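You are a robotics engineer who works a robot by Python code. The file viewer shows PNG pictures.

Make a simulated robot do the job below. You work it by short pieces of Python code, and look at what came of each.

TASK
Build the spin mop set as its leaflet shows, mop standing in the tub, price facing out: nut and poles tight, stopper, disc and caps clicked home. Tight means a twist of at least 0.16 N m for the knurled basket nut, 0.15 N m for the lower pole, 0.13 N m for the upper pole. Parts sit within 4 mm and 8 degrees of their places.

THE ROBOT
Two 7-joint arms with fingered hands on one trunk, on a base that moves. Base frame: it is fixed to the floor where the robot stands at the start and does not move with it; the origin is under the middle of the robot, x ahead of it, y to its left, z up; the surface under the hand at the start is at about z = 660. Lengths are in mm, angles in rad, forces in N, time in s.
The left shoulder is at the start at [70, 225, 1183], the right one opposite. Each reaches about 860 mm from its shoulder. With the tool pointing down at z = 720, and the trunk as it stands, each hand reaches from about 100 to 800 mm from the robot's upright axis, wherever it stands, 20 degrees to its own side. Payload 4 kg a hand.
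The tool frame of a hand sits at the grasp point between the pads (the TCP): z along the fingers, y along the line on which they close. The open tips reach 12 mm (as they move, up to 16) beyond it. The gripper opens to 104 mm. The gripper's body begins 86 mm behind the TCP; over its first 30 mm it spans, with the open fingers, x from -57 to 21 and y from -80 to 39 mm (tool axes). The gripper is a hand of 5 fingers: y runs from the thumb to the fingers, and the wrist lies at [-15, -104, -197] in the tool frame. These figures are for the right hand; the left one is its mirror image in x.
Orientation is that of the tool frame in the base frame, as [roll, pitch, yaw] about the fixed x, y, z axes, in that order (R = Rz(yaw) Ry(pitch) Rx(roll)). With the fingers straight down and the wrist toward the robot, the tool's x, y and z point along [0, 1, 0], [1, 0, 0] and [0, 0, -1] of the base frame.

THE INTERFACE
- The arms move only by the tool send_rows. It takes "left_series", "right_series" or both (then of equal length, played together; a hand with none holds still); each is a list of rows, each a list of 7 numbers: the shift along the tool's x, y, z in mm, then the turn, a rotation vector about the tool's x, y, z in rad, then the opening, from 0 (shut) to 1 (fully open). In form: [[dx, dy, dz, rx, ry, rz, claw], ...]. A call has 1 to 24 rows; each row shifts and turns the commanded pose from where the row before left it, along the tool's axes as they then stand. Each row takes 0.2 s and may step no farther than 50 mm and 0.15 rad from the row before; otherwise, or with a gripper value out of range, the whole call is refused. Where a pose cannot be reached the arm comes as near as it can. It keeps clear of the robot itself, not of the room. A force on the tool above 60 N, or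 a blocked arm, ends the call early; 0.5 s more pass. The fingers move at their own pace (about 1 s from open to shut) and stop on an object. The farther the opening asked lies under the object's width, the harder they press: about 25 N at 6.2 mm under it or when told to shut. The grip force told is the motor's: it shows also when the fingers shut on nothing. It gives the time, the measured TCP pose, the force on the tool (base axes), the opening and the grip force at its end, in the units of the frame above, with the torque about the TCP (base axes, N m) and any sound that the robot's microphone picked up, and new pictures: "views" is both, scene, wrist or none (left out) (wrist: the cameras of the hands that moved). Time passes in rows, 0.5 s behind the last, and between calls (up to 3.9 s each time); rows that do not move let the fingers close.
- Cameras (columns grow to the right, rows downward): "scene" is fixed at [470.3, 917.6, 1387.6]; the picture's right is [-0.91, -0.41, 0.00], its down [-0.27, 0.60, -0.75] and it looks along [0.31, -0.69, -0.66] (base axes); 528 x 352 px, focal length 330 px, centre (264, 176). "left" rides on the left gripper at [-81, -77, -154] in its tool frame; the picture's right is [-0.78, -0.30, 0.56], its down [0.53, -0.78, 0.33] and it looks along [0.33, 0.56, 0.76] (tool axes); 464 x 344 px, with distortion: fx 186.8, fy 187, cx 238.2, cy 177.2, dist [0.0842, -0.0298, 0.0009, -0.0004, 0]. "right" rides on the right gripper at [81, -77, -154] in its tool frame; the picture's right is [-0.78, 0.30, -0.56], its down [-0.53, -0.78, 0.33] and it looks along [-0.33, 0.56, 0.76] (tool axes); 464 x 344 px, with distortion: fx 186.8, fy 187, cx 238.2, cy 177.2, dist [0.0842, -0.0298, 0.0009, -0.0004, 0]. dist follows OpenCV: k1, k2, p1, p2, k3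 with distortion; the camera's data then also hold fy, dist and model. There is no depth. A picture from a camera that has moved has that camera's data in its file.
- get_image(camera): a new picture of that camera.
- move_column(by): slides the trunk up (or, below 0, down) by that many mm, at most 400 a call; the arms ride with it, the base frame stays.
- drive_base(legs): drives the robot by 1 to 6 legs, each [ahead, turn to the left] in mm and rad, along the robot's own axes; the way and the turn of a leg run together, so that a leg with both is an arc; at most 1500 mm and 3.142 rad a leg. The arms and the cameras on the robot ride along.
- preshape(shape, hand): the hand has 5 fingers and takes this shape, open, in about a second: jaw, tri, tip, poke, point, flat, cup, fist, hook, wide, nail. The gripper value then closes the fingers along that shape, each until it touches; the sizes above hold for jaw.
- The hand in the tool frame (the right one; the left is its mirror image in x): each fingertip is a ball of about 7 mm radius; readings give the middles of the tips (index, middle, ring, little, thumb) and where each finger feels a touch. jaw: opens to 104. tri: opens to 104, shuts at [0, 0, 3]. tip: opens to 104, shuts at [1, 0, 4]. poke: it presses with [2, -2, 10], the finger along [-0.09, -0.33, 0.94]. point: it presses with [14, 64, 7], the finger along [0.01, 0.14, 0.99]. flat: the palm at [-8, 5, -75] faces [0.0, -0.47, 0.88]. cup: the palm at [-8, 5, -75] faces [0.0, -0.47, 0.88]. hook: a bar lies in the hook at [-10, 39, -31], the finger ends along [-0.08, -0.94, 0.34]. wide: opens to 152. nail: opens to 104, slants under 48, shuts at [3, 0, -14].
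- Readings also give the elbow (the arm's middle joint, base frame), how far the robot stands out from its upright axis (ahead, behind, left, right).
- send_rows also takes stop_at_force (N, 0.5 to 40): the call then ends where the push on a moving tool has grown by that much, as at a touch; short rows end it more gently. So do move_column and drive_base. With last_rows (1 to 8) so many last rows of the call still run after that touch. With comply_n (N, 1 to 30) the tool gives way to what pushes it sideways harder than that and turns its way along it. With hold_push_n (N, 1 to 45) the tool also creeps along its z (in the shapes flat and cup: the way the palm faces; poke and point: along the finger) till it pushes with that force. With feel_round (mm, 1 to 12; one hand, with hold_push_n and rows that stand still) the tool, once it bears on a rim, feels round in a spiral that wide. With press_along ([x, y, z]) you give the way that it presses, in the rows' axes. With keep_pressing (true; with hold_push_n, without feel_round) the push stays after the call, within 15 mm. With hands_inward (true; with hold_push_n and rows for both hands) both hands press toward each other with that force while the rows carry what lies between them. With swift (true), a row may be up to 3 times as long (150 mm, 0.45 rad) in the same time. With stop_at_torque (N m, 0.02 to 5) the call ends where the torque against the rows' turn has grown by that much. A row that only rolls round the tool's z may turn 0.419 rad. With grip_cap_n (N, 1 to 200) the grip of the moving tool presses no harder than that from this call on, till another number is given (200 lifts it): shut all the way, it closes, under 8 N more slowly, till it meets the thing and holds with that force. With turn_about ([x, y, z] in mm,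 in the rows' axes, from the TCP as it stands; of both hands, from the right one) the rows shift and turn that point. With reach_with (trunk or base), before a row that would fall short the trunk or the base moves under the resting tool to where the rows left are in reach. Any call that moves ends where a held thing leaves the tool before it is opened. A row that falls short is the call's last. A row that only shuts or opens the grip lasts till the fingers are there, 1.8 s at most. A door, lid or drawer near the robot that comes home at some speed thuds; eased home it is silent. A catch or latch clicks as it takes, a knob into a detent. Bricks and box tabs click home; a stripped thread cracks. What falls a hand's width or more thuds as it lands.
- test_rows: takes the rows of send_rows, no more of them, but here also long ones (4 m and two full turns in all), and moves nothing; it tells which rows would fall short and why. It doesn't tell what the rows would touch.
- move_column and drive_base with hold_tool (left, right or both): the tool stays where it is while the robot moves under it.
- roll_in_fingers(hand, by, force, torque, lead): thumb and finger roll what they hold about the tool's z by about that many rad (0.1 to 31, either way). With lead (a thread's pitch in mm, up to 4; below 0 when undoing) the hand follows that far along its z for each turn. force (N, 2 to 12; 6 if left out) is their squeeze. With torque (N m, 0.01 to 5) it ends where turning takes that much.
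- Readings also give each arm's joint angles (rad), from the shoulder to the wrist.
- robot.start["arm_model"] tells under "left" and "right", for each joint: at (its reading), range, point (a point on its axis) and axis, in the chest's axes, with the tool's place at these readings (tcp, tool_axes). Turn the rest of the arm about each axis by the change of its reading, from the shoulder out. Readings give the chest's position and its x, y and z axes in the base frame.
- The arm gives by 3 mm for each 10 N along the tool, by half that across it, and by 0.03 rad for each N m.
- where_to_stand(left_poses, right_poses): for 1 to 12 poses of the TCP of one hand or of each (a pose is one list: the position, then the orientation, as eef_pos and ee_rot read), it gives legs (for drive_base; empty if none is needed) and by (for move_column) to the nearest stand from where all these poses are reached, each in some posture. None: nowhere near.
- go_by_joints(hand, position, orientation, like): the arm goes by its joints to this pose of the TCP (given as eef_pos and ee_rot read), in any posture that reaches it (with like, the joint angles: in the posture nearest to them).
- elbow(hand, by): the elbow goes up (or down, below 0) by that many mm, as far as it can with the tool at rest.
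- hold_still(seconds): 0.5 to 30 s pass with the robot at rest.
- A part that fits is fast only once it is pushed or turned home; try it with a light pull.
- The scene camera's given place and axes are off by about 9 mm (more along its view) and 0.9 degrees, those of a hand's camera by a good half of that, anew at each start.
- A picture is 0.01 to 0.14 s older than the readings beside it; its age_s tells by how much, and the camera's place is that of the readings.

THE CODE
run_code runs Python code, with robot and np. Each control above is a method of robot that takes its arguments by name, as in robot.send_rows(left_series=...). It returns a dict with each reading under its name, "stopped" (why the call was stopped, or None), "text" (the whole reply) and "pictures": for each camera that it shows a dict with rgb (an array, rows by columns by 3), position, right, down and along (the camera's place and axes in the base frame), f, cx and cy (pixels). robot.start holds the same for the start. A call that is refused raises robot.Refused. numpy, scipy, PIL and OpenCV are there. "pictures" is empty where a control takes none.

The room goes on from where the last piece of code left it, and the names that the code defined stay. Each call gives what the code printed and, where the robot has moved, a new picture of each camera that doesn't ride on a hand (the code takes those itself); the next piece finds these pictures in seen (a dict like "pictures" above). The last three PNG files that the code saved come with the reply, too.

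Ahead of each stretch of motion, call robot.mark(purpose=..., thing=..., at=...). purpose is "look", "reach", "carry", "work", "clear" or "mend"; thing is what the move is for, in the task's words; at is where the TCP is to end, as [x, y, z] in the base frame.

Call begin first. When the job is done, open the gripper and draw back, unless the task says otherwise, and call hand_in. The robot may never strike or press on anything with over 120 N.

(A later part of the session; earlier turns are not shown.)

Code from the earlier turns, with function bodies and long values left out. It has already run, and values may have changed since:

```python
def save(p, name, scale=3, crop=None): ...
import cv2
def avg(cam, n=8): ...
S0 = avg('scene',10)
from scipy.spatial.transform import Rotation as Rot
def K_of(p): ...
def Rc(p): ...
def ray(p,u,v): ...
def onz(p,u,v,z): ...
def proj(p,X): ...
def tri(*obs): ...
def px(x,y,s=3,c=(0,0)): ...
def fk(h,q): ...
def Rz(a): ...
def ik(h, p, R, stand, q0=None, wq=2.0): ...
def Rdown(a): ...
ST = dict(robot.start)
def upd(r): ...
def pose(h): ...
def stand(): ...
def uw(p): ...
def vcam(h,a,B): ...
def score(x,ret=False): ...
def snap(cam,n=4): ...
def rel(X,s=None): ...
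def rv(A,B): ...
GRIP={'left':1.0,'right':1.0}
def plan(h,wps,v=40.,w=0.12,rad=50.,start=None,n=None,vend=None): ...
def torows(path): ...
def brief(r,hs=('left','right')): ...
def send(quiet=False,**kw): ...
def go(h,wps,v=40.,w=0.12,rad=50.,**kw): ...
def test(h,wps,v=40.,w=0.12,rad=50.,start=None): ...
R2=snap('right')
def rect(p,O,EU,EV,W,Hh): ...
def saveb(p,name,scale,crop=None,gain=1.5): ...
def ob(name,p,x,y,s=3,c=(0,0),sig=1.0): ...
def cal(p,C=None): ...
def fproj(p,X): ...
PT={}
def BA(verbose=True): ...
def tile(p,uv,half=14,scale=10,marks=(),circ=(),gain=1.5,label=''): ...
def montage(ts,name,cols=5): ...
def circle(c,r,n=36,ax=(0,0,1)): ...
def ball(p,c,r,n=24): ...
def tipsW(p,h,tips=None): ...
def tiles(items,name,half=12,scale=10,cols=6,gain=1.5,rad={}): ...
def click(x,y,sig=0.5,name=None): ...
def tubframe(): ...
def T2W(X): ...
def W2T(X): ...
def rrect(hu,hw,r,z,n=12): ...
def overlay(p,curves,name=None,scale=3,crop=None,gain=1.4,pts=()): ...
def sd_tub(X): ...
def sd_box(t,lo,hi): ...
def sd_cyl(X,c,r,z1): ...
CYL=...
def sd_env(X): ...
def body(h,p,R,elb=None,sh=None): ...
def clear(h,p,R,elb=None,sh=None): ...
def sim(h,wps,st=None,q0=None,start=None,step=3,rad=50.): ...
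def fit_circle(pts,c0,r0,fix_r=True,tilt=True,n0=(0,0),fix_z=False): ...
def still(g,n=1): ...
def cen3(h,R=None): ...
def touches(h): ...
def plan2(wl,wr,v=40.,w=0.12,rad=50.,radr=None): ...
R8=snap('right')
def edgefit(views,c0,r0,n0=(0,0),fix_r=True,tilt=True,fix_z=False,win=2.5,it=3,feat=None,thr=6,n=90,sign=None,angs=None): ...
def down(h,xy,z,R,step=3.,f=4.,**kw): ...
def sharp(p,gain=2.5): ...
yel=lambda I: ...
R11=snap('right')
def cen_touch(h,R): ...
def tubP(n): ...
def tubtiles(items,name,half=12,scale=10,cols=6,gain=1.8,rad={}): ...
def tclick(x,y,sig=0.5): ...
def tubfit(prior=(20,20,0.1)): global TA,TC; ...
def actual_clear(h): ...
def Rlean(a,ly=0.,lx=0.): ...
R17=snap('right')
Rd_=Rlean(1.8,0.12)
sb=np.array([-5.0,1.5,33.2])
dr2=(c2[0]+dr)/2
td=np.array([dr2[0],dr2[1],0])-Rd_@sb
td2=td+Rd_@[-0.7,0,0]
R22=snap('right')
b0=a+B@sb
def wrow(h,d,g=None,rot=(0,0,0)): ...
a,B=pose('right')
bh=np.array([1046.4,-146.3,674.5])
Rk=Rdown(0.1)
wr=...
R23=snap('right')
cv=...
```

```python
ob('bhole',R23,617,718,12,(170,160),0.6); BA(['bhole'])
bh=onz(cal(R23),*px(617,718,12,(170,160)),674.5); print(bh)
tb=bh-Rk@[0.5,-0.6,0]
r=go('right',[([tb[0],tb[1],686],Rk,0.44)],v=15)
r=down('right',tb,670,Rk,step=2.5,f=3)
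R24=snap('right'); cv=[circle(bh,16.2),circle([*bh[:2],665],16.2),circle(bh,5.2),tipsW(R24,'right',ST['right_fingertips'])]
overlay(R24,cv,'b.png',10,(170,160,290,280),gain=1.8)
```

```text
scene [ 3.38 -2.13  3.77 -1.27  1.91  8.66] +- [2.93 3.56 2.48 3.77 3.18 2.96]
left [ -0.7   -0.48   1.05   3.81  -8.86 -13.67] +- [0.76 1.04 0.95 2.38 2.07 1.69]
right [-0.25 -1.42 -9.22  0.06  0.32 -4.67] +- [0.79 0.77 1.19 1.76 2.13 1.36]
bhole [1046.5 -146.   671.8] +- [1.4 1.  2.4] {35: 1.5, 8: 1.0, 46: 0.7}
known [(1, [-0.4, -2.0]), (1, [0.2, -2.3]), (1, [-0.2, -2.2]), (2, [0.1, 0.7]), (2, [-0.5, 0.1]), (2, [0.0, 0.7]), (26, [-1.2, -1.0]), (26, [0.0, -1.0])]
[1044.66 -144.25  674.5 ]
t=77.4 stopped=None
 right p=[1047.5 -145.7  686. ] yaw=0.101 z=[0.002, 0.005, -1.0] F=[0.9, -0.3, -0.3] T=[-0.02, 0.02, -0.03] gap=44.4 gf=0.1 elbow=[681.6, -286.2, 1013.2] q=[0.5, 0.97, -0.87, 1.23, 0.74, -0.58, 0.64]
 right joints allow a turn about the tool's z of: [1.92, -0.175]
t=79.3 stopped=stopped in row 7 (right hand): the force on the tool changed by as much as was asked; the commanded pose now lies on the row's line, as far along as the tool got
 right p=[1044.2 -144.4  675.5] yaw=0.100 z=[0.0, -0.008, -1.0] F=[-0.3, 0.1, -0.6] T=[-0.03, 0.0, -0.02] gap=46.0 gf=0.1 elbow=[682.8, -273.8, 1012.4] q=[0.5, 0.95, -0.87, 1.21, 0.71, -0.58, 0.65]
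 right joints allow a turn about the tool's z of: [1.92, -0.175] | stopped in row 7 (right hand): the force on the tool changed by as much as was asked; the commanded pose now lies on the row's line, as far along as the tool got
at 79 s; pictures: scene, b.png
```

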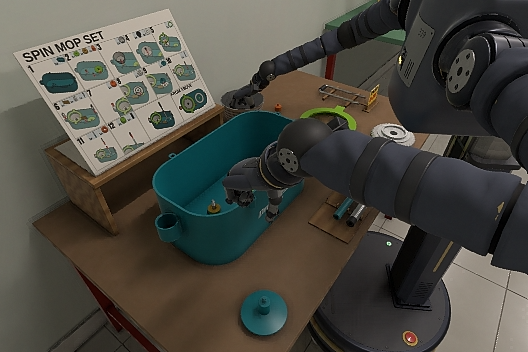

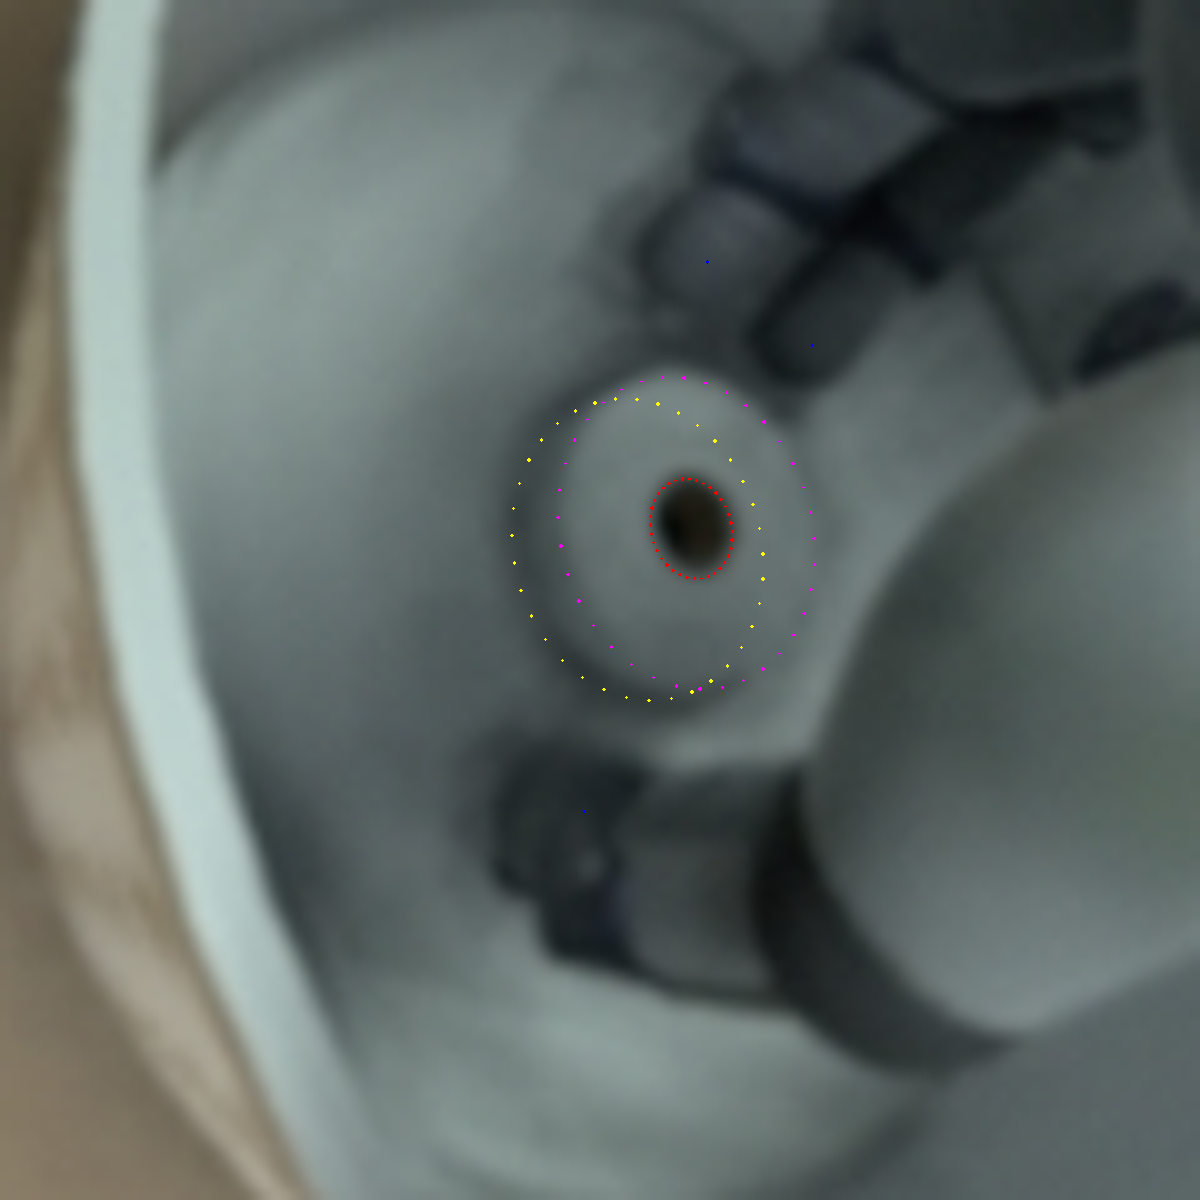

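```python
r=send(right=[[0,0,0.7,0,0,0,0.44],[0,0,0,0,0,0,0.0]],grip_cap_n=14); print(ST['right_fingertips'])
robot.mark(purpose='carry',thing='basket',at=[847,406,746])
r=send(right=[[0,0,-3,0,0,0,0.0],[0,0,-6,0,0,0,0.0],[0,0,-6,0,0,0,0.0]]); print(ST['right_fingertips'])
R25=snap('right'); S25=snap('scene'); a,B=pose('right'); hb=a+B@[0.5,-0.6,1.0]
cv=[circle(hb,16.2),circle(hb+[0,0,72],89,90),circle(hb,5.2),tipsW(R25,'right',ST['right_fingertips'])]
overlay(R25,cv,'b.png',5,(140,90,380,344),gain=1.5)
```

```text
t=81.2 stopped=None
 right p=[1044.1 -143.2  676.8] yaw=0.100 z=[0.0, -0.008, -1.0] F=[-0.8, 1.0, 2.6] T=[-0.01, -0.01, -0.01] gap=23.0 gf=14.2 elbow=[685.1, -280.5, 1009.3] q=[0.5, 0.95, -0.87, 1.21, 0.71, -0.58, 0.65]
 right_touch: [[5.4, 12.2, 3.9], [-7.8, 14.9, 4.2], -, -, [-1.0, -14.8, 3.9]] | right joints allow a turn about the tool's z of: [1.92, -0.175]
[[9.4, 14.5, 3.4], [-8.7, 19.0, 3.4], [-24.8, -7.6, -61.8], [-36.7, -6.7, -65.8], [0.1, -19.5, 2.6]]
t=82.6 stopped=stopped in row 3 (right hand): the held thing left the tool; the commanded pose is now the measured one
 right p=[1044.1 -144.6  690.5] yaw=0.100 z=[0.0, -0.008, -1.0] F=[-0.1, 0.6, 0.1] T=[-0.01, -0.01, 0.0] gap=2.1 gf=0.2 elbow=[684.3, -285.7, 1016.2] q=[0.5, 0.98, -0.86, 1.25, 0.72, -0.61, 0.66]
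 right joints allow a turn about the tool's z of: [1.92, -0.175] | stopped in row 3 (right hand): the held thing left the tool; the commanded pose is now the measured one
[[9.5, 5.7, 3.9], [-9.8, 9.6, 3.8], [-24.7, -7.6, -55.7], [-36.0, -8.6, -61.3], [0.1, -9.6, 2.3]]
at 83 s; pictures: scene, b.png
```

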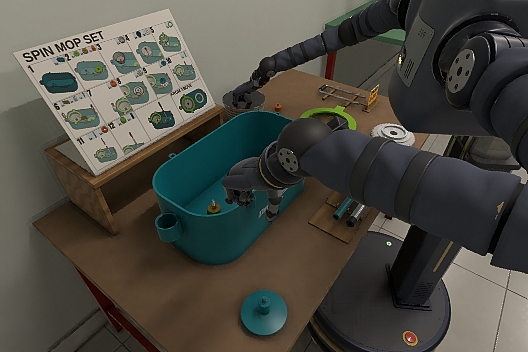

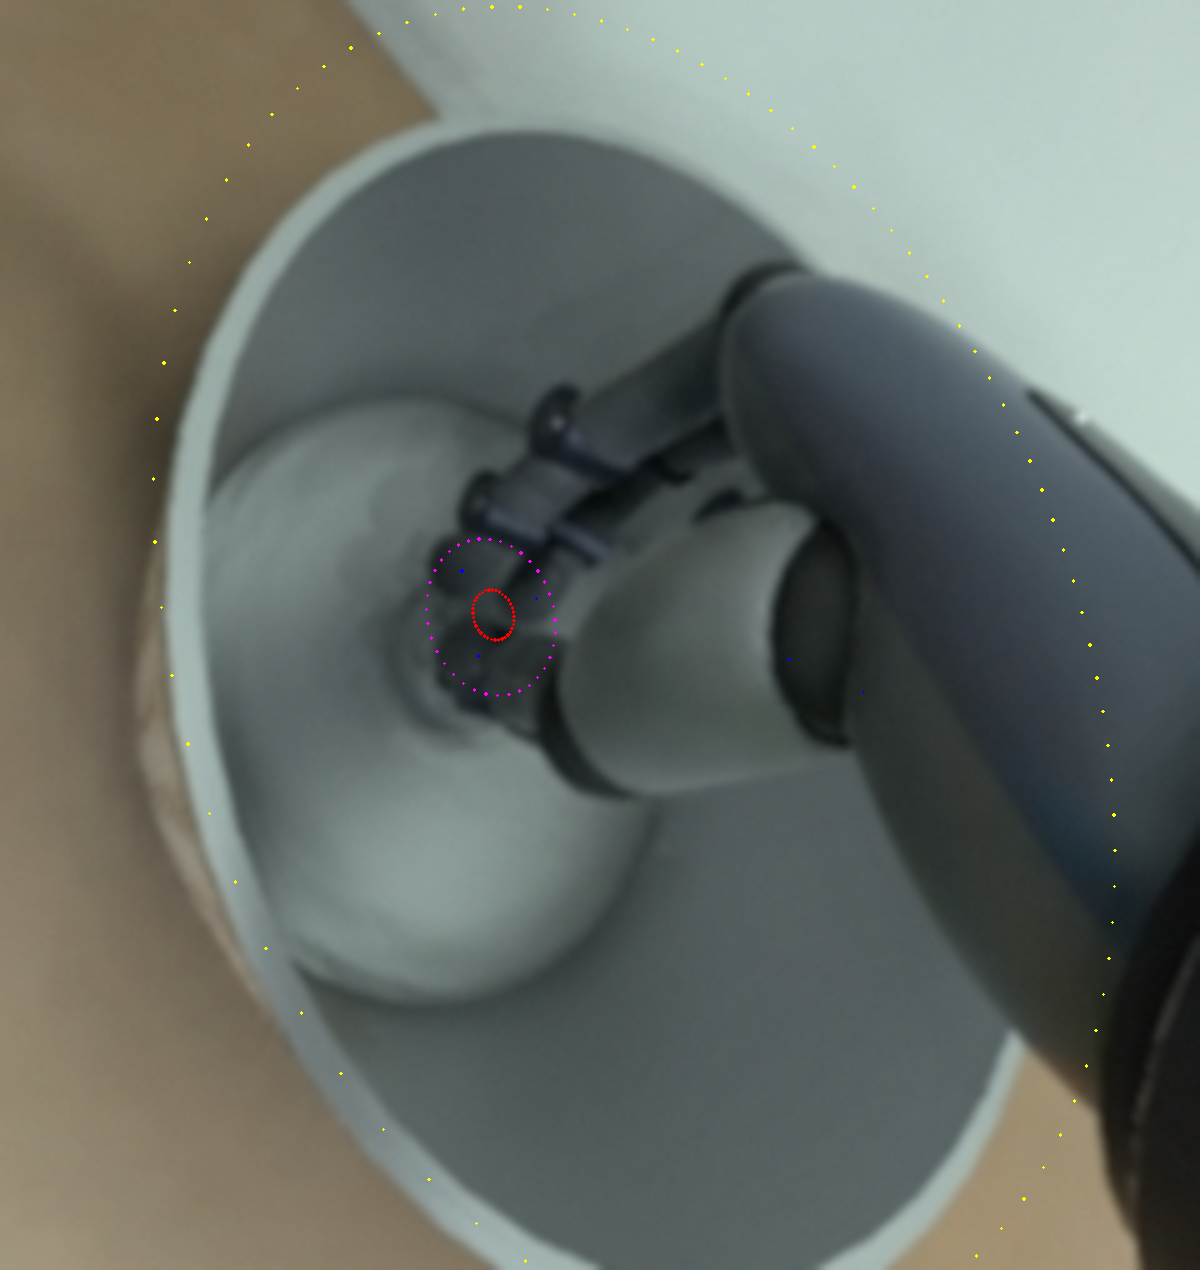

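```python
lum=lambda I:I.sum(-1)
o1=edgefit([R23],[1045,-144.5,746],89.5,fix_r=True,tilt=False,thr=10,win=3); print('before outer',o1)
def hand_mask(p,h,grow=3):
    m=np.zeros((344,464),np.uint8)
    poly=np.array([[0,680],[110,690],[440,440],[530,415],[640,450],[745,520],[755,600],[690,620],[770,690],[780,760],[700,800],[620,830],[490,760],[420,900],[310,1032],[0,1032]],float)/3
    if h=='right': poly[:,0]=476-poly[:,0]; poly[0,0]=poly[-1,0]=464
    cv2.fillPoly(m,[np.int32(poly)],1); p['mask']=cv2.dilate(m,np.ones((2*grow+1,)*2,np.uint8))
for p in (R23,R24,R25): hand_mask(p,'right')
dark=lambda I:-I.sum(-1)
for p in (R17,R23,R25):
    print(edgefit([p],[1045,-144.5,746],85,fix_r=True,tilt=False,fix_z=True,thr=20,win=4,feat=dark))
print(edgefit([R17,R23,R8,R2,S0],[1045,-144.5,746],85,fix_r=False,tilt=False,thr=15,win=3,feat=dark))
```

```text
before outer (array([1046.86, -146.69,  742.46]), array([0., 0., 1.]), 89.5, np.float64(1.5984001770780032), [46])
(array([1047.2 , -145.45,  746.  ]), array([0., 0., 1.]), 85, np.float64(0.5123629196777933), [36])
(array([1046.15, -145.53,  746.  ]), array([0., 0., 1.]), 85, np.float64(1.2556128983703956), [61])
(array([1041.49, -152.13,  746.  ]), array([0., 0., 1.]), 85, np.float64(0.5357684979756705), [48])
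(array([1045.78, -145.52,  746.45]), array([0., 0., 1.]), np.float64(84.40966978775154), np.float64(1.7376512580280328), [35, 62, 67, 42, 59])
at 83 s; pictures: none, as the robot has not moved
```

```python
bk=np.array([1041.5,-152.1,0]); ak=0.0; tau=0.36
Rk=Rlean(ak,0,-tau); e_=np.array([np.cos(ak),np.sin(ak),0])
def rimpt(r,z): return bk-e_*r+[0,0,z]-Rk@[0,0,3]
a,B=pose('right')
wr=[([a[0]-4,a[1]-3,760],Rlean(0.05,0,-0.1),0.3),(rimpt(70,795),Rk,0.36),(rimpt(87,770),Rk,0.36),(rimpt(81.3,726),Rk,0.36)]
sim('right',wr,rad=10,step=2)
robot.mark(purpose='mend',thing='basket, by its rim',at=list(rimpt(81.3,726)))
r=go('right',wr,v=26,rad=10)
R26=snap('right'); S26=snap('scene')
cv=[circle(bk+[0,0,746],84.6,90),circle(bk+[0,0,672],16.2),circle(bk+[0,0,672],5.2),tipsW(R26,'right',ST['right_fingertips'])]
overlay(R26,cv,'b.png',3,gain=1.5); overlay(S26,cv,'a.png',12,(200,55,300,135))
```

```text
[1044. -145.  690.] e=0 [ 0.49  0.98 -0.86  1.26  0.71 -0.61  0.66] elb [ 684. -286. 1015.] [(61, 'palm', 'table'), (82, 'palm', 'wall')]
[1041. -147.  737.] e=0 [ 0.44  1.08 -0.79  1.44  0.61 -0.67  0.83] elb [ 670. -310. 1035.] [(90, 'palm', 'wall'), (108, 'palm', 'table')]
[1001. -150.  781.] e=0 [ 0.13  1.23 -0.6   1.77  0.19 -0.7   1.3 ] elb [ 628. -349. 1063.] [(128, 'cam', 'tub'), (141, 'palm', 'wall')]
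[ 955. -152.  767.] e=0 [-0.17  1.24 -0.48  1.9  -0.24 -0.74  1.66] elb [ 596. -361. 1064.] [(112, 'cam', 'tub'), (136, 'palm', 'table')]
[ 959. -152.  729.] e=0 [-0.14  1.12 -0.51  1.78 -0.32 -0.68  1.65] elb [ 590. -347. 1029.] [(98, 'palm', 'table'), (105, 'cam', 'tub')]
t=85.0 stopped=None
 right p=[ 960.1 -151.1  726.9] yaw=-0.001 z=[0.349, 0.001, -0.937] F=[0.5, 0.1, -0.4] T=[0.0, 0.01, 0.0] gap=36.6 gf=0.1 elbow=[592.6, -347.0, 1033.9] q=[-0.12, 1.13, -0.54, 1.78, -0.32, -0.68, 1.67]
 right joints allow a turn about the tool's z of: [4.712, -5.236]
at 85 s; pictures: scene, b.png, a.png
```

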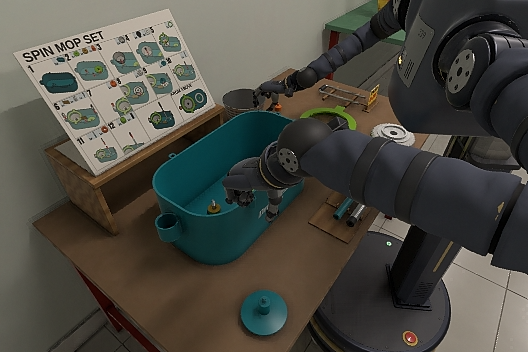

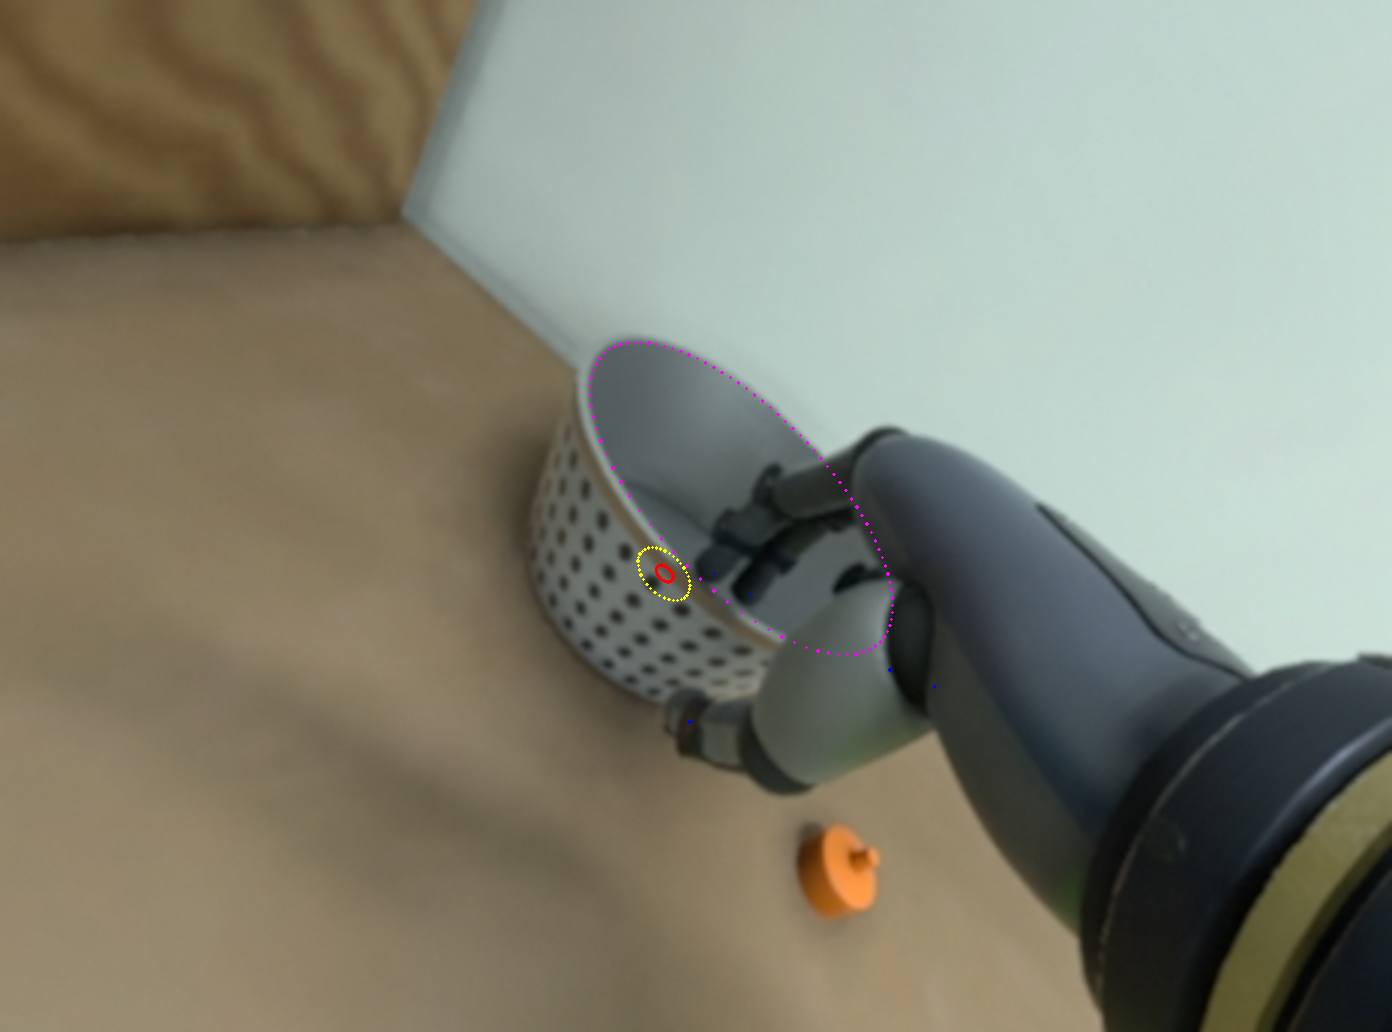

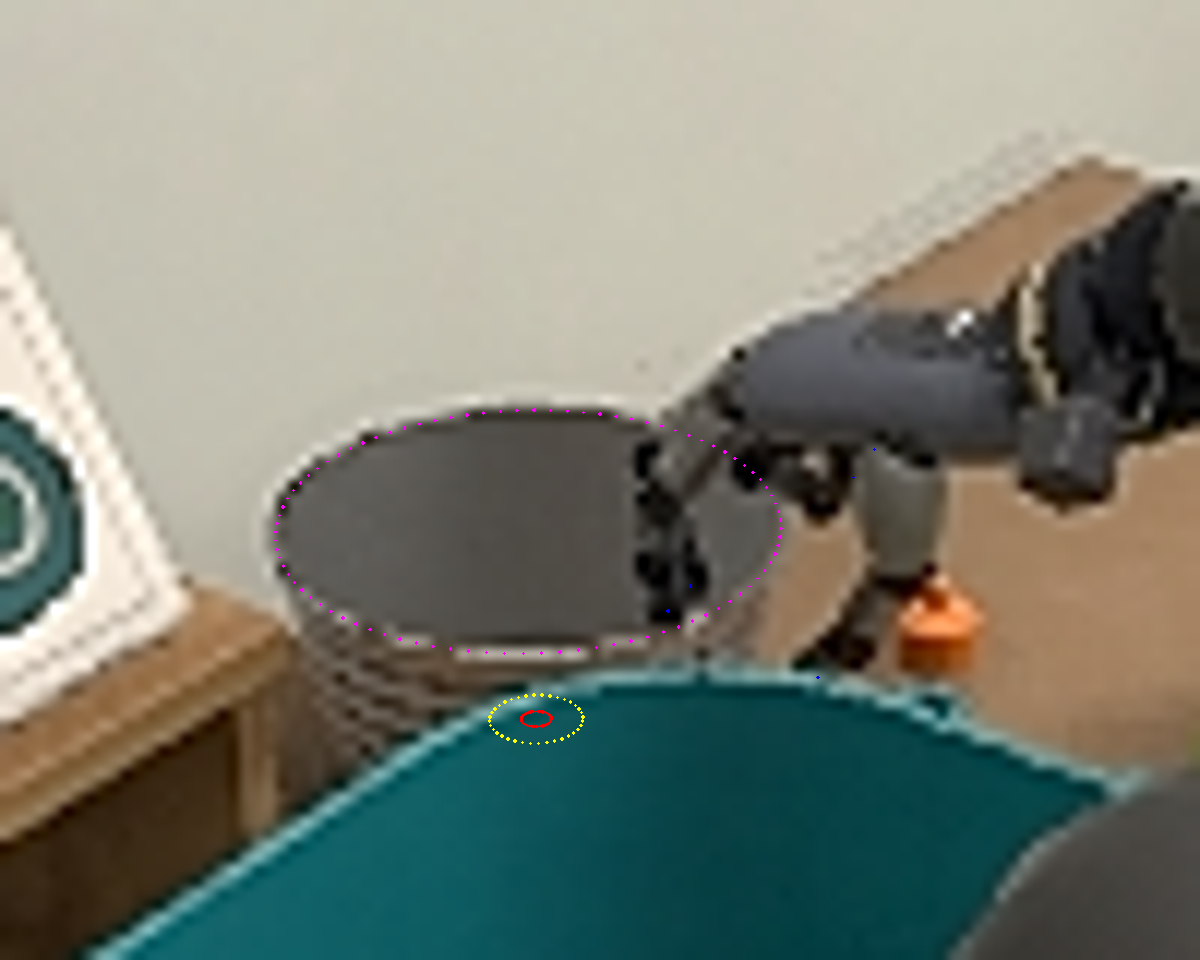

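```python
ob('ocap',R26,872,858)
r=send(right=[[0,0,0,0,0,0,0.15],[0,0,0,0,0,0,0.0]],grip_cap_n=200); print(ST['right_fingertips'])
robot.mark(purpose='carry',thing='basket',at=[830,325,800])
r=send(right=[wrow('right',[0,0,z]) for z in (3,7,9,6)]+still(0.0,2)); print(ST['right_fingertips'])
R27=snap('right'); S27=snap('scene'); hand_mask(R27,'right'); a,B=pose('right')
c0=bk+[0,0,746+25]
overlay(R27,[circle(c0,84.6,90)],'b.png',7,(160,90,330,260),gain=1.5); overlay(S27,[circle(c0,84.6,90)],'a.png',12,(200,55,300,135))
```

```text
t=87.1 stopped=None
 right p=[ 959.1 -152.3  727.5] yaw=-0.002 z=[0.35, 0.002, -0.937] F=[0.2, 0.0, 0.6] T=[0.0, 0.0, -0.02] gap=0.1 gf=24.9 elbow=[592.6, -347.0, 1033.9] q=[-0.12, 1.14, -0.54, 1.78, -0.32, -0.69, 1.67]
 right_touch: [[8.5, 0.1, 2.9], [-7.6, 0.8, 2.7], -, -, [-0.3, -2.1, 2.7]] | right joints allow a turn about the tool's z of: [4.712, -5.236]
[[8.3, 5.0, 4.2], [-7.7, 6.7, 2.9], [-25.3, -7.3, -57.0], [-36.1, -8.6, -63.7], [0.0, -6.8, 2.8]]
t=88.4 stopped=None
 right p=[ 958.  -151.2  753.8] yaw=-0.002 z=[0.348, -0.001, -0.937] F=[0.2, 0.1, -0.9] T=[0.01, 0.05, -0.04] gap=0.1 gf=25.4 elbow=[596.6, -355.8, 1051.0] q=[-0.13, 1.2, -0.52, 1.85, -0.25, -0.72, 1.66]
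 right_touch: [[12.1, 2.1, 3.1], [-10.5, 0.8, 2.3], -, -, [1.5, -1.5, 4.4]] | right joints allow a turn about the tool's z of: [4.712, -5.411]
[[11.0, 5.0, 3.9], [-9.9, 5.2, 4.8], [-24.5, -4.2, -64.8], [-36.7, -6.2, -70.5], [2.8, -4.9, 2.2]]
at 88 s; pictures: scene, b.png, a.png
```

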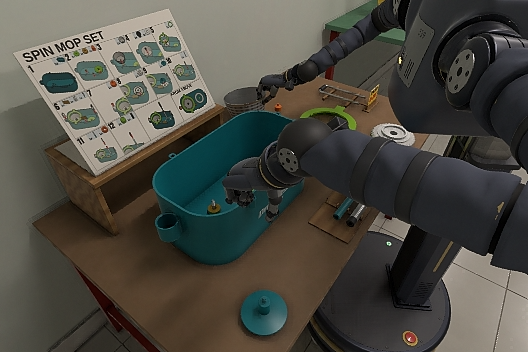

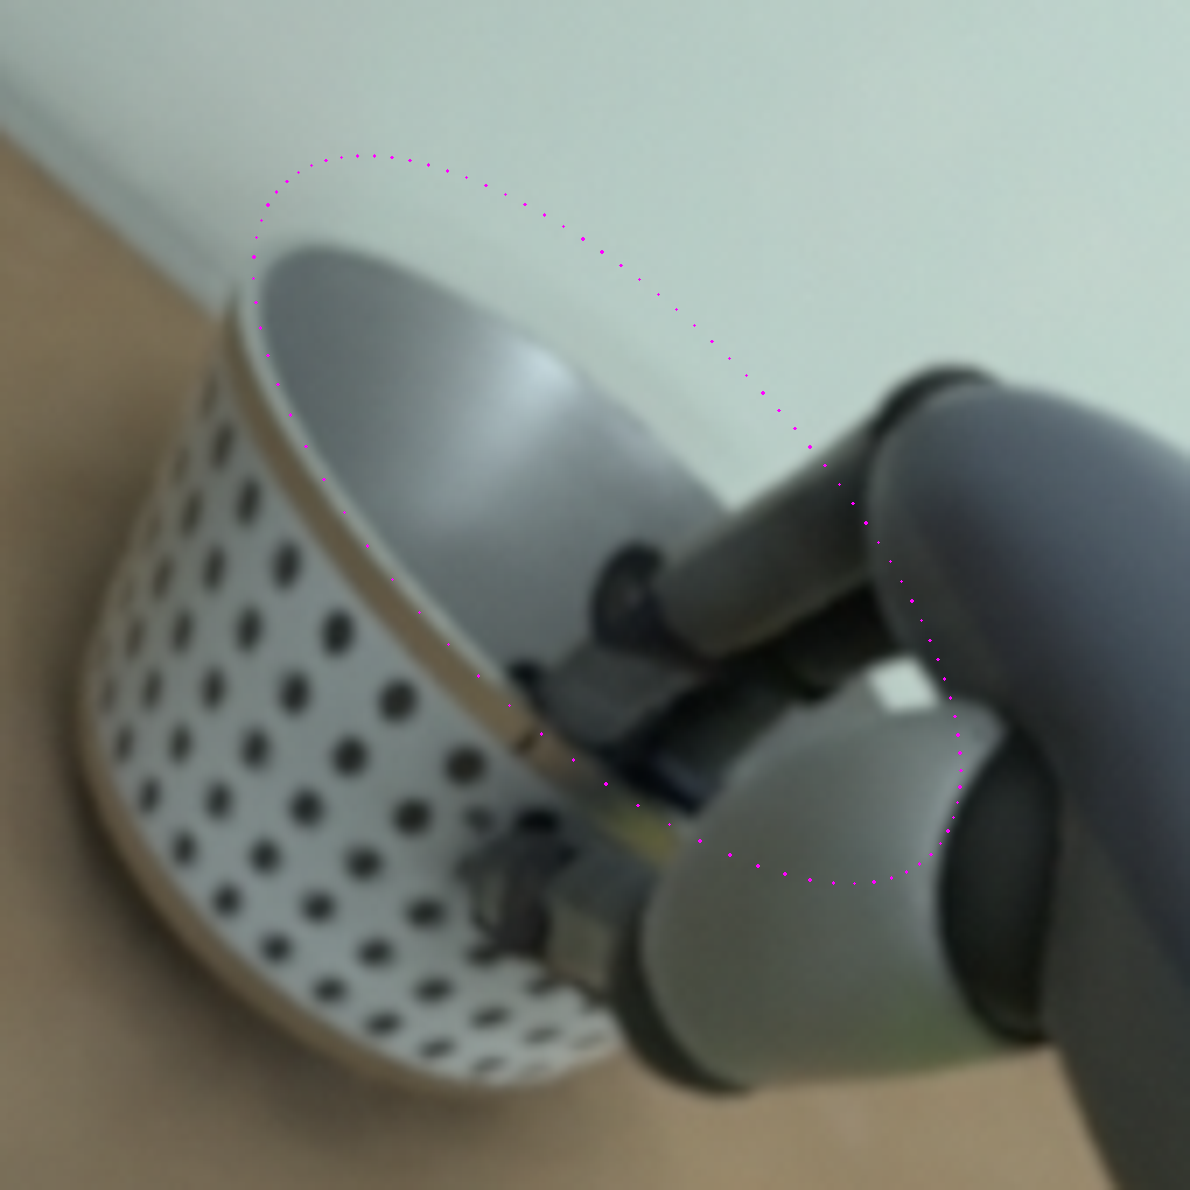

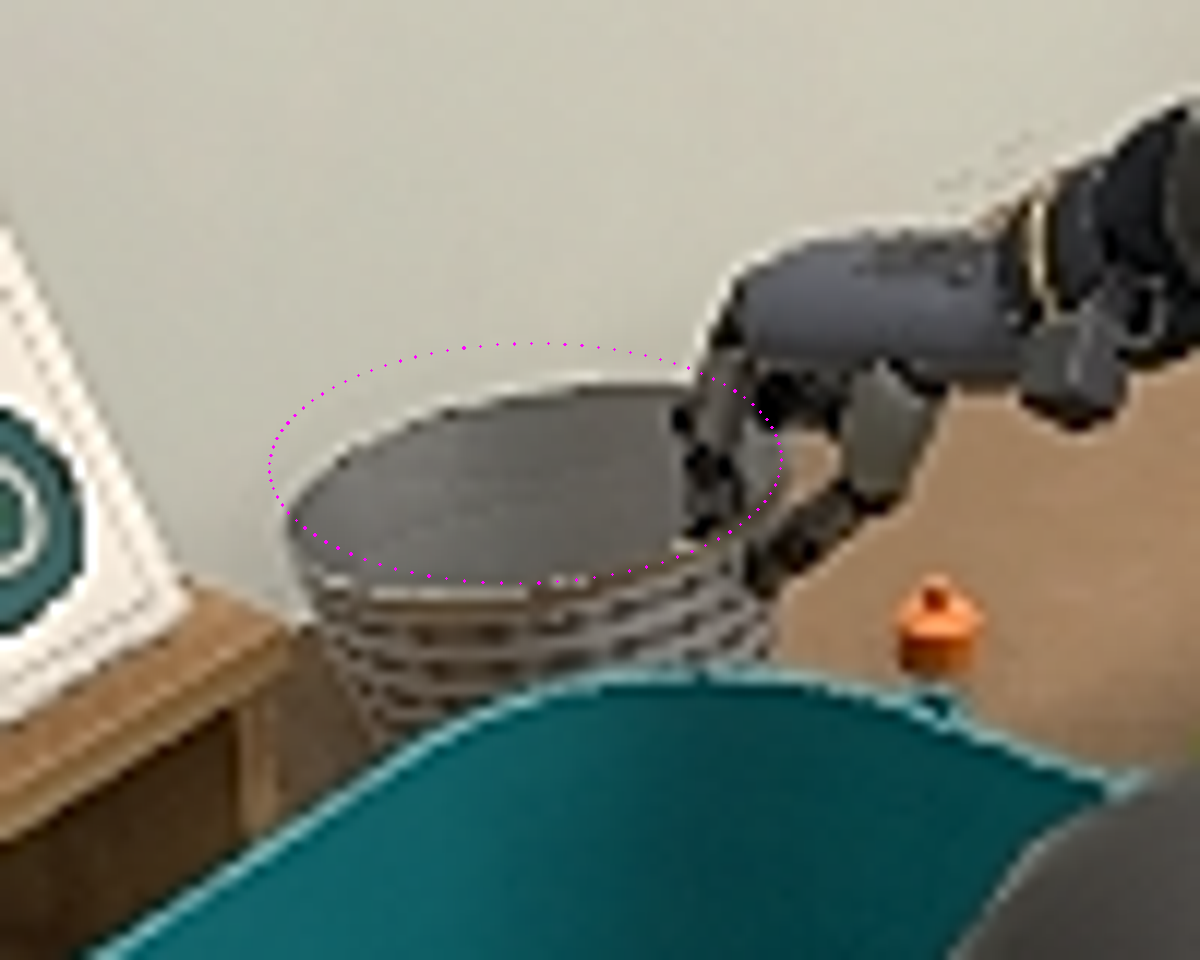

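```python
def rimfit(views,c0,n0,win=4):
    return edgefit(views,c0,84.6,n0=n0,thr=20,win=win,feat=dark,it=4)
ps=np.array([px(x,y,7,(160,90)) for x,y in [(320,245),(275,265),(262,320),(285,400),(350,510),(450,635),(420,277),(560,365),(680,465),(725,510)]])
p2=np.array([px(x,y,12,(200,55)) for x,y in [(292,520),(360,450),(480,402),(620,384),(330,570),(430,587),(600,570)]])
c,nn,_,e=fit_circle([(R27,ps),(S27,p2)],[1043,-152,758],84.6,n0=(0.17,0)); print(c,nn,np.degrees(np.arccos(nn[2])),e)
a,B=pose('right'); print('in tool',B.T@(c-a),B.T@nn)
r=go('right',[(a+[0,0,35],Rlean(0,0,-0.58))],v=12,w=0.06)
R28=snap('right'); S28=snap('scene'); hand_mask(R28,'right'); a2,B2=pose('right'); print(ST['right_fingertips'])
c2=a2+B2@B.T@(c-a); n2=B2@B.T@nn
overlay(R28,[circle(c2,84.6,90,n2)],'b.png',7,(160,90,330,260),gain=1.5); overlay(S28,[circle(c2,84.6,90,n2)],'a.png',12,(200,55,300,135))
```

```text
[1037.88 -158.23  758.15] [ 0.17 -0.03  0.98] 10.007966148120042 0.7075676621522673
in tool [-6.89 76.41 23.74] [-0.03  0.5  -0.86]
t=90.1 stopped=None
 right p=[ 959.4 -152.   787.8] yaw=0.003 z=[0.549, -0.002, -0.836] F=[0.1, 0.7, -0.5] T=[0.0, 0.14, 0.01] gap=0.1 gf=25.1 elbow=[576.9, -359.1, 1046.6] q=[-0.3, 1.18, -0.4, 1.91, -0.64, -0.79, 1.91]
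 right_touch: [[8.4, 1.5, 1.8], [-8.3, 2.1, 2.7], -, -, [0.6, -1.1, 4.5]] | right joints allow a turn about the tool's z of: [5.236, -0.873]
[[8.5, 5.7, 4.1], [-9.3, 5.7, 3.8], [-24.9, -4.5, -66.4], [-36.7, -6.2, -70.5], [1.6, -5.2, 1.8]]
at 90 s; pictures: scene, b.png, a.png
```

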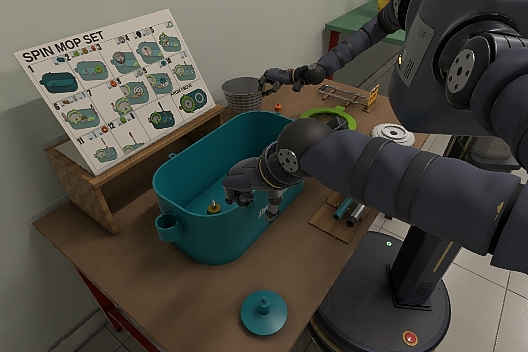

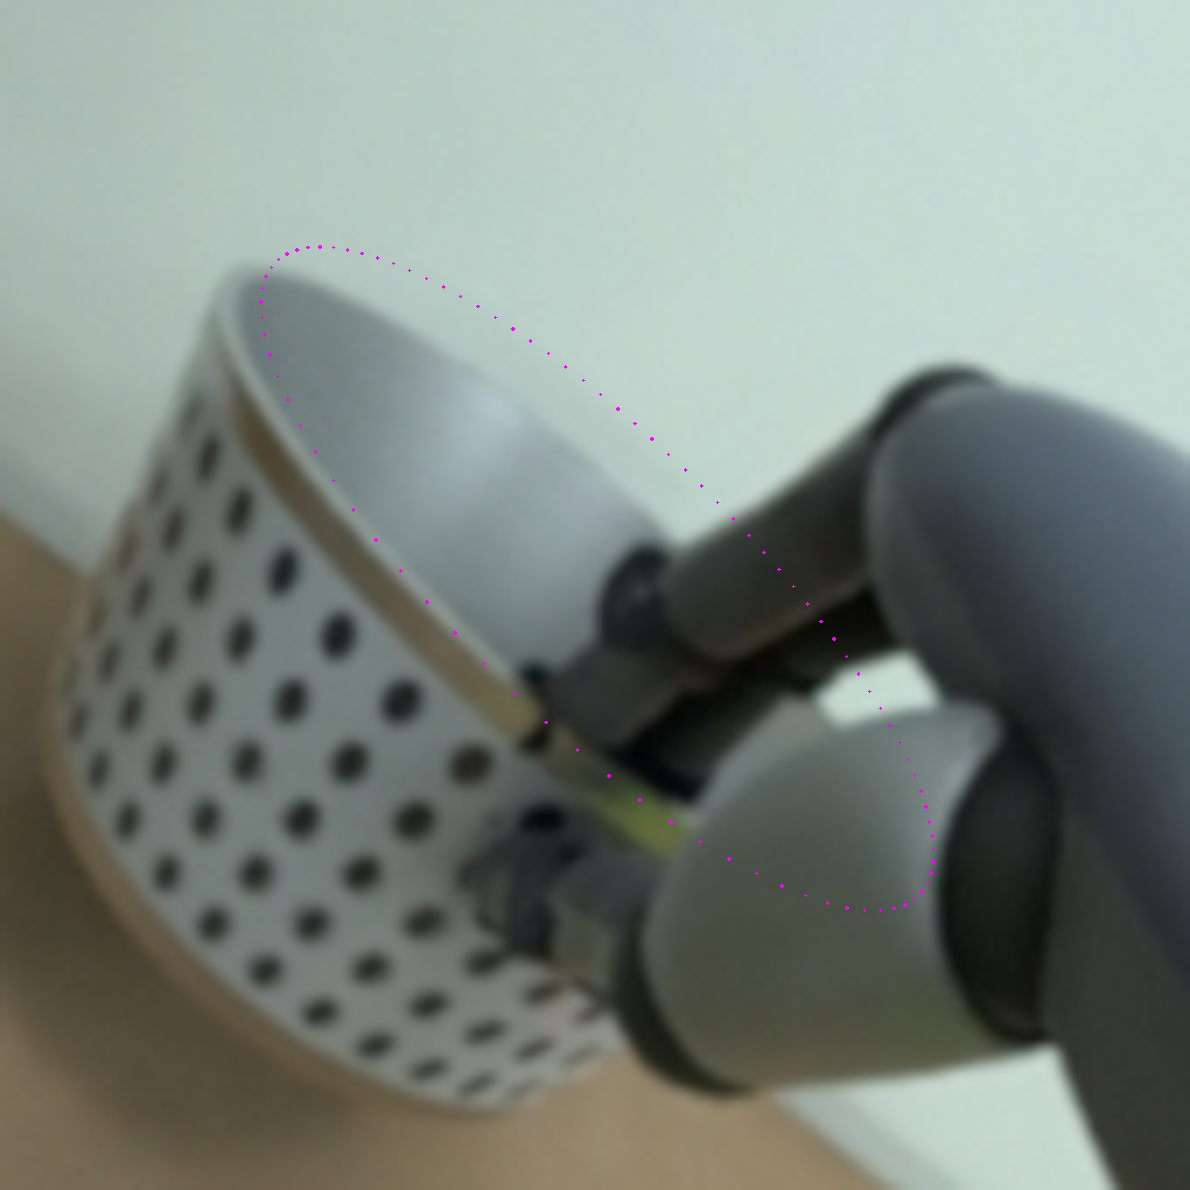

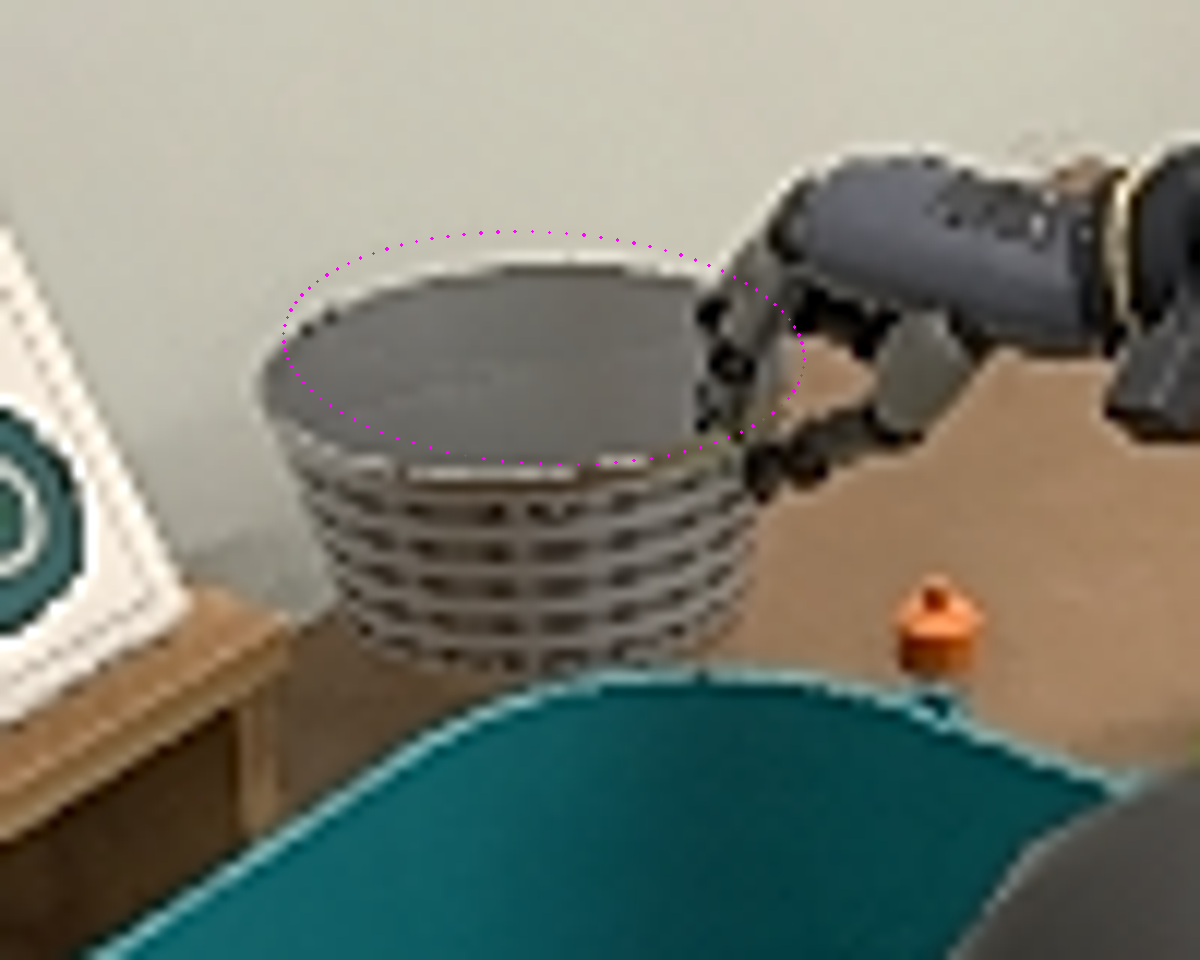

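```python
ps=np.array([px(x,y,7,(160,90)) for x,y in [(270,275),(240,300),(258,370),(330,480),(440,605),(360,308),(500,392),(620,488),(665,532)]])
p2=np.array([px(x,y,12,(200,55)) for x,y in [(264,385),(330,312),(450,274),(570,263),(680,276),(320,442),(470,470),(620,465)]])
c,nn,_,e=fit_circle([(R28,ps),(S28,p2)],[1043,-152,800],84.6,n0=(0.1,0)); print(c,nn,np.degrees(np.arccos(nn[2])),e)
a,B=pose('right'); BC=B.T@(c-a); BN=B.T@nn; print('in tool',BC,BN)
def Rlevel(yaw,nt):
    R=Rdown(yaw); n=R@nt; ax=np.cross(n,[0,0,1.]); 
    return Rot.from_rotvec(ax/np.linalg.norm(ax)*np.arccos(n[2])).as_matrix()@R
def bpose(xy,zbot,yaw):
    R=Rlevel(yaw,BN); return (np.array([xy[0],xy[1],zbot+85])-R@BC,R)
sh=np.array([846.3,405.2,761])
wr=[bpose(T2W([270,-400,0]),790,0.1),bpose(T2W([130,-350,0]),885,0.5),bpose(T2W([10,-120,0]),890,1.05),bpose(sh,875,1.3),bpose(sh,790,1.3)]
sim('right',wr+[bpose(sh,732,1.3)],rad=40,step=2); test('right',wr)
```

```text
[1042.96 -157.25  801.54] [ 0.05 -0.03  1.  ] 3.4100562669569285 0.47822897564328426
in tool [-5.39 77.39 34.35] [-0.04  0.59 -0.81]
[ 959. -152.  788.] e=0 [-0.3   1.18 -0.4   1.91 -0.64 -0.79  1.9 ] elb [ 576. -361. 1048.] [(110, 'cam', 'tub'), (120, 'cam', 'bottle')]
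[ 937. -151.  835.] e=0 [-0.48  1.41 -0.34  2.08 -0.68 -0.9   2.07] elb [ 594. -379. 1120.] [(135, 'cam', 'tub'), (143, 'cam', 'bottle')]
[ 885. -135.  890.] e=0 [-0.45  1.85 -0.64  2.3  -0.86 -1.11  2.46] elb [ 649. -356. 1248.] [(183, 'cam', 'tub'), (187, 'cam', 'bottle')]
[ 826. -112.  936.] e=0 [-0.38  2.11 -0.88  2.47 -1.12 -1.21  2.64] elb [ 660. -322. 1322.] [(211, 'palm', 'tub'), (232, 'palm', 'bottle')]
[795. -46. 953.] e=18 [-0.36  2.08 -0.83  2.49 -1.29 -1.06  2.62] elb [ 656. -327. 1318.] [(182, 'palm', 'tub'), (221, 'palm', 'bottle')]
[780.  30. 955.] e=28 [-0.29  1.84 -0.62  2.49 -1.22 -0.69  2.41] elb [ 638. -361. 1250.] [(146, 'palm', 'tub'), (213, 'palm', 'bottle')]
[769. 107. 956.] e=22 [ 0.25  1.43 -0.88  2.49 -0.46 -0.35  1.5 ] elb [ 630. -367. 1125.] [(131, 'palm', 'tub'), (217, 'palm', 'bottle')]
[783. 184. 952.] e=0 [ 0.68  1.14 -1.19  2.45  0.01 -0.53  1.04] elb [ 691. -312. 1067.] [(133, 'palm', 'tub'), (219, 'palm', 'stand')]
[802. 259. 947.] e=0 [ 0.87  0.89 -1.31  2.26  0.16 -0.54  0.91] elb [ 743. -243. 1043.] [(143, 'flange', 'tub'), (211, 'palm', 'stand')]
[818. 324. 920.] e=0 [ 0.94  0.69 -1.39  2.02  0.21 -0.45  0.84] elb [ 769. -182. 1028.] [(127, 'fore', 'tub'), (192, 'palm', 'stand')]
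[819. 327. 842.] e=0 [ 0.75  0.63 -1.34  1.85  0.05 -0.31  0.82] elb [ 739. -175.  981.] [(50, 'cam', 'tub'), (146, 'fore', 'bottle')]
[819. 327. 799.] e=0 [ 0.65  0.58 -1.3   1.74 -0.03 -0.22  0.81] elb [ 720. -169.  957.] [(7, 'cam', 'tub'), (110, 'fore', 'bottle')]
right hand would fall short: row 7, 8, 9, 10 (row 7: joint 4 at its end (1 is at the shoulder); short by 11.0 mm and 0.035 rad; another posture of the arm reaches the last pose; with reach_with the robot looks for a place from which the rows are in reach)
right fingertips at the last pose, as now bent (base frame): [[811.0, 336.0, 859.0], [828.0, 331.0, 860.0], [828.0, 280.0, 911.0], [838.0, 272.0, 913.0], [816.0, 324.0, 854.0]]
at 90 s; pictures: scene
```

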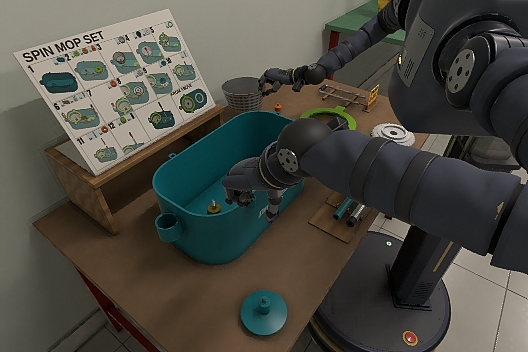

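```python
YB=1.45
wr=[bpose(T2W([295,-385,0]),780,0.35),bpose(T2W([210,-340,0]),860,0.95),bpose(T2W([85,-230,0]),885,1.4),bpose(T2W([50,-40,0]),885,YB),bpose(sh,872,YB),bpose(sh,790,YB)]
sim('right',wr+[bpose(sh,732,YB)],rad=40,step=2); test('right',wr)
cl=[]
for p,R,_ in plan('right',wr,rad=40):
    c=p+R@BC; P_=np.vstack([circle(c,89,24),circle(c-[0,0,85],68,24)]); cl.append(min((round(float(v.min())),k) for k,v in sd_env(P_).items()))
print(cl)
```

```text
[ 959. -152.  788.] e=0 [-0.3   1.18 -0.4   1.91 -0.64 -0.79  1.9 ] elb [ 576. -361. 1048.] [(110, 'cam', 'tub'), (120, 'cam', 'bottle')]
[ 958. -156.  815.] e=0 [-0.44  1.34 -0.31  1.93 -0.79 -0.68  2.12] elb [ 586. -377. 1102.] [(143, 'cam', 'bottle'), (147, 'cam', 'tub')]
[ 952. -159.  854.] e=0 [-0.5   1.71 -0.45  1.93 -1.18 -0.73  2.7 ] elb [ 637. -368. 1205.] [(187, 'cam', 'bottle'), (202, 'cam', 'tub')]
[ 933. -151.  887.] e=10 [-0.09  1.78 -0.84  1.95 -1.56 -0.65  2.98] elb [ 622. -371. 1236.] [(216, 'palm', 'wall'), (231, 'cam', 'bottle')]
[ 914. -142.  918.] e=47 [-0.53  2.07 -0.63  2.03 -1.57 -0.97  2.98] elb [ 679. -320. 1301.] [(229, 'palm', 'wall'), (239, 'palm', 'tub')]
[883. -96. 937.] e=52 [-0.91  2.47 -0.64  2.07 -1.57 -1.46  2.98] elb [ 765. -206. 1324.] [(209, 'palm', 'tub'), (250, 'palm', 'stand')]
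[849. -30. 949.] e=45 [-0.89  2.55 -0.55  2.12 -1.71 -1.41  2.98] elb [ 769. -182. 1337.] [(169, 'palm', 'tub'), (220, 'palm', 'stand')]
[845.  48. 952.] e=38 [-0.86  2.55 -0.3   2.18 -1.62 -1.16  2.98] elb [ 766. -178. 1344.] [(134, 'palm', 'tub'), (178, 'palm', 'leaf')]
[849. 129. 952.] e=26 [-0.93  2.33  0.16  2.17 -1.57 -0.69  2.98] elb [ 761. -230. 1303.] [(128, 'palm', 'tub'), (152, 'palm', 'leaf')]
[845. 208. 949.] e=5 [-1.13  2.38  0.5   2.07 -1.48 -0.51  2.98] elb [ 788. -203. 1271.] [(136, 'palm', 'tub'), (160, 'palm', 'leaf')]
[835. 287. 942.] e=31 [-1.13  2.55  0.59  2.05 -1.21 -0.49  2.86] elb [ 802. -151. 1286.] [(143, 'palm', 'tub'), (178, 'palm', 'leaf')]
[831. 324. 883.] e=97 [-1.13  2.55  0.58  2.07 -1.17 -0.47  2.82] elb [ 802. -151. 1286.] [(97, 'wrist', 'tub'), (157, 'palm', 'stand')]
[831. 324. 809.] e=151 [-1.13  2.55  0.48  2.08 -1.24 -0.5   2.84] elb [ 802. -153. 1285.] [(34, 'wrist', 'tub'), (129, 'wrist', 'stand')]
[831. 324. 799.] e=159 [-1.13  2.55  0.47  2.08 -1.25 -0.5   2.85] elb [ 802. -153. 1284.] [(27, 'wrist', 'tub'), (127, 'wrist', 'stand')]
every row is in reach
right fingertips at the last pose, as now bent (base frame): [[822.0, 332.0, 859.0], [840.0, 330.0, 860.0], [847.0, 279.0, 911.0], [858.0, 273.0, 913.0], [829.0, 321.0, 854.0]]
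[(46, 'wall'), (47, 'wall'), (50, 'wall'), (54, 'wall'), (63, 'wall'), (78, 'wall'), (94, 'wall'), (111, 'wall'), (115, 'leaf'), (90, 'tub'), (53, 'tub'), (28, 'tub'), (34, 'tub'), (37, 'tub'), (37, 'tub'), (37, 'tub'), (37, 'tub'), (37, 'tub'), (37, 'tub'), (40, 'tub'), (46, 'tub'), (52, 'tub'), (51, 'tub'), (48, 'tub'), (40, 'tub')]
at 90 s; pictures: scene
```

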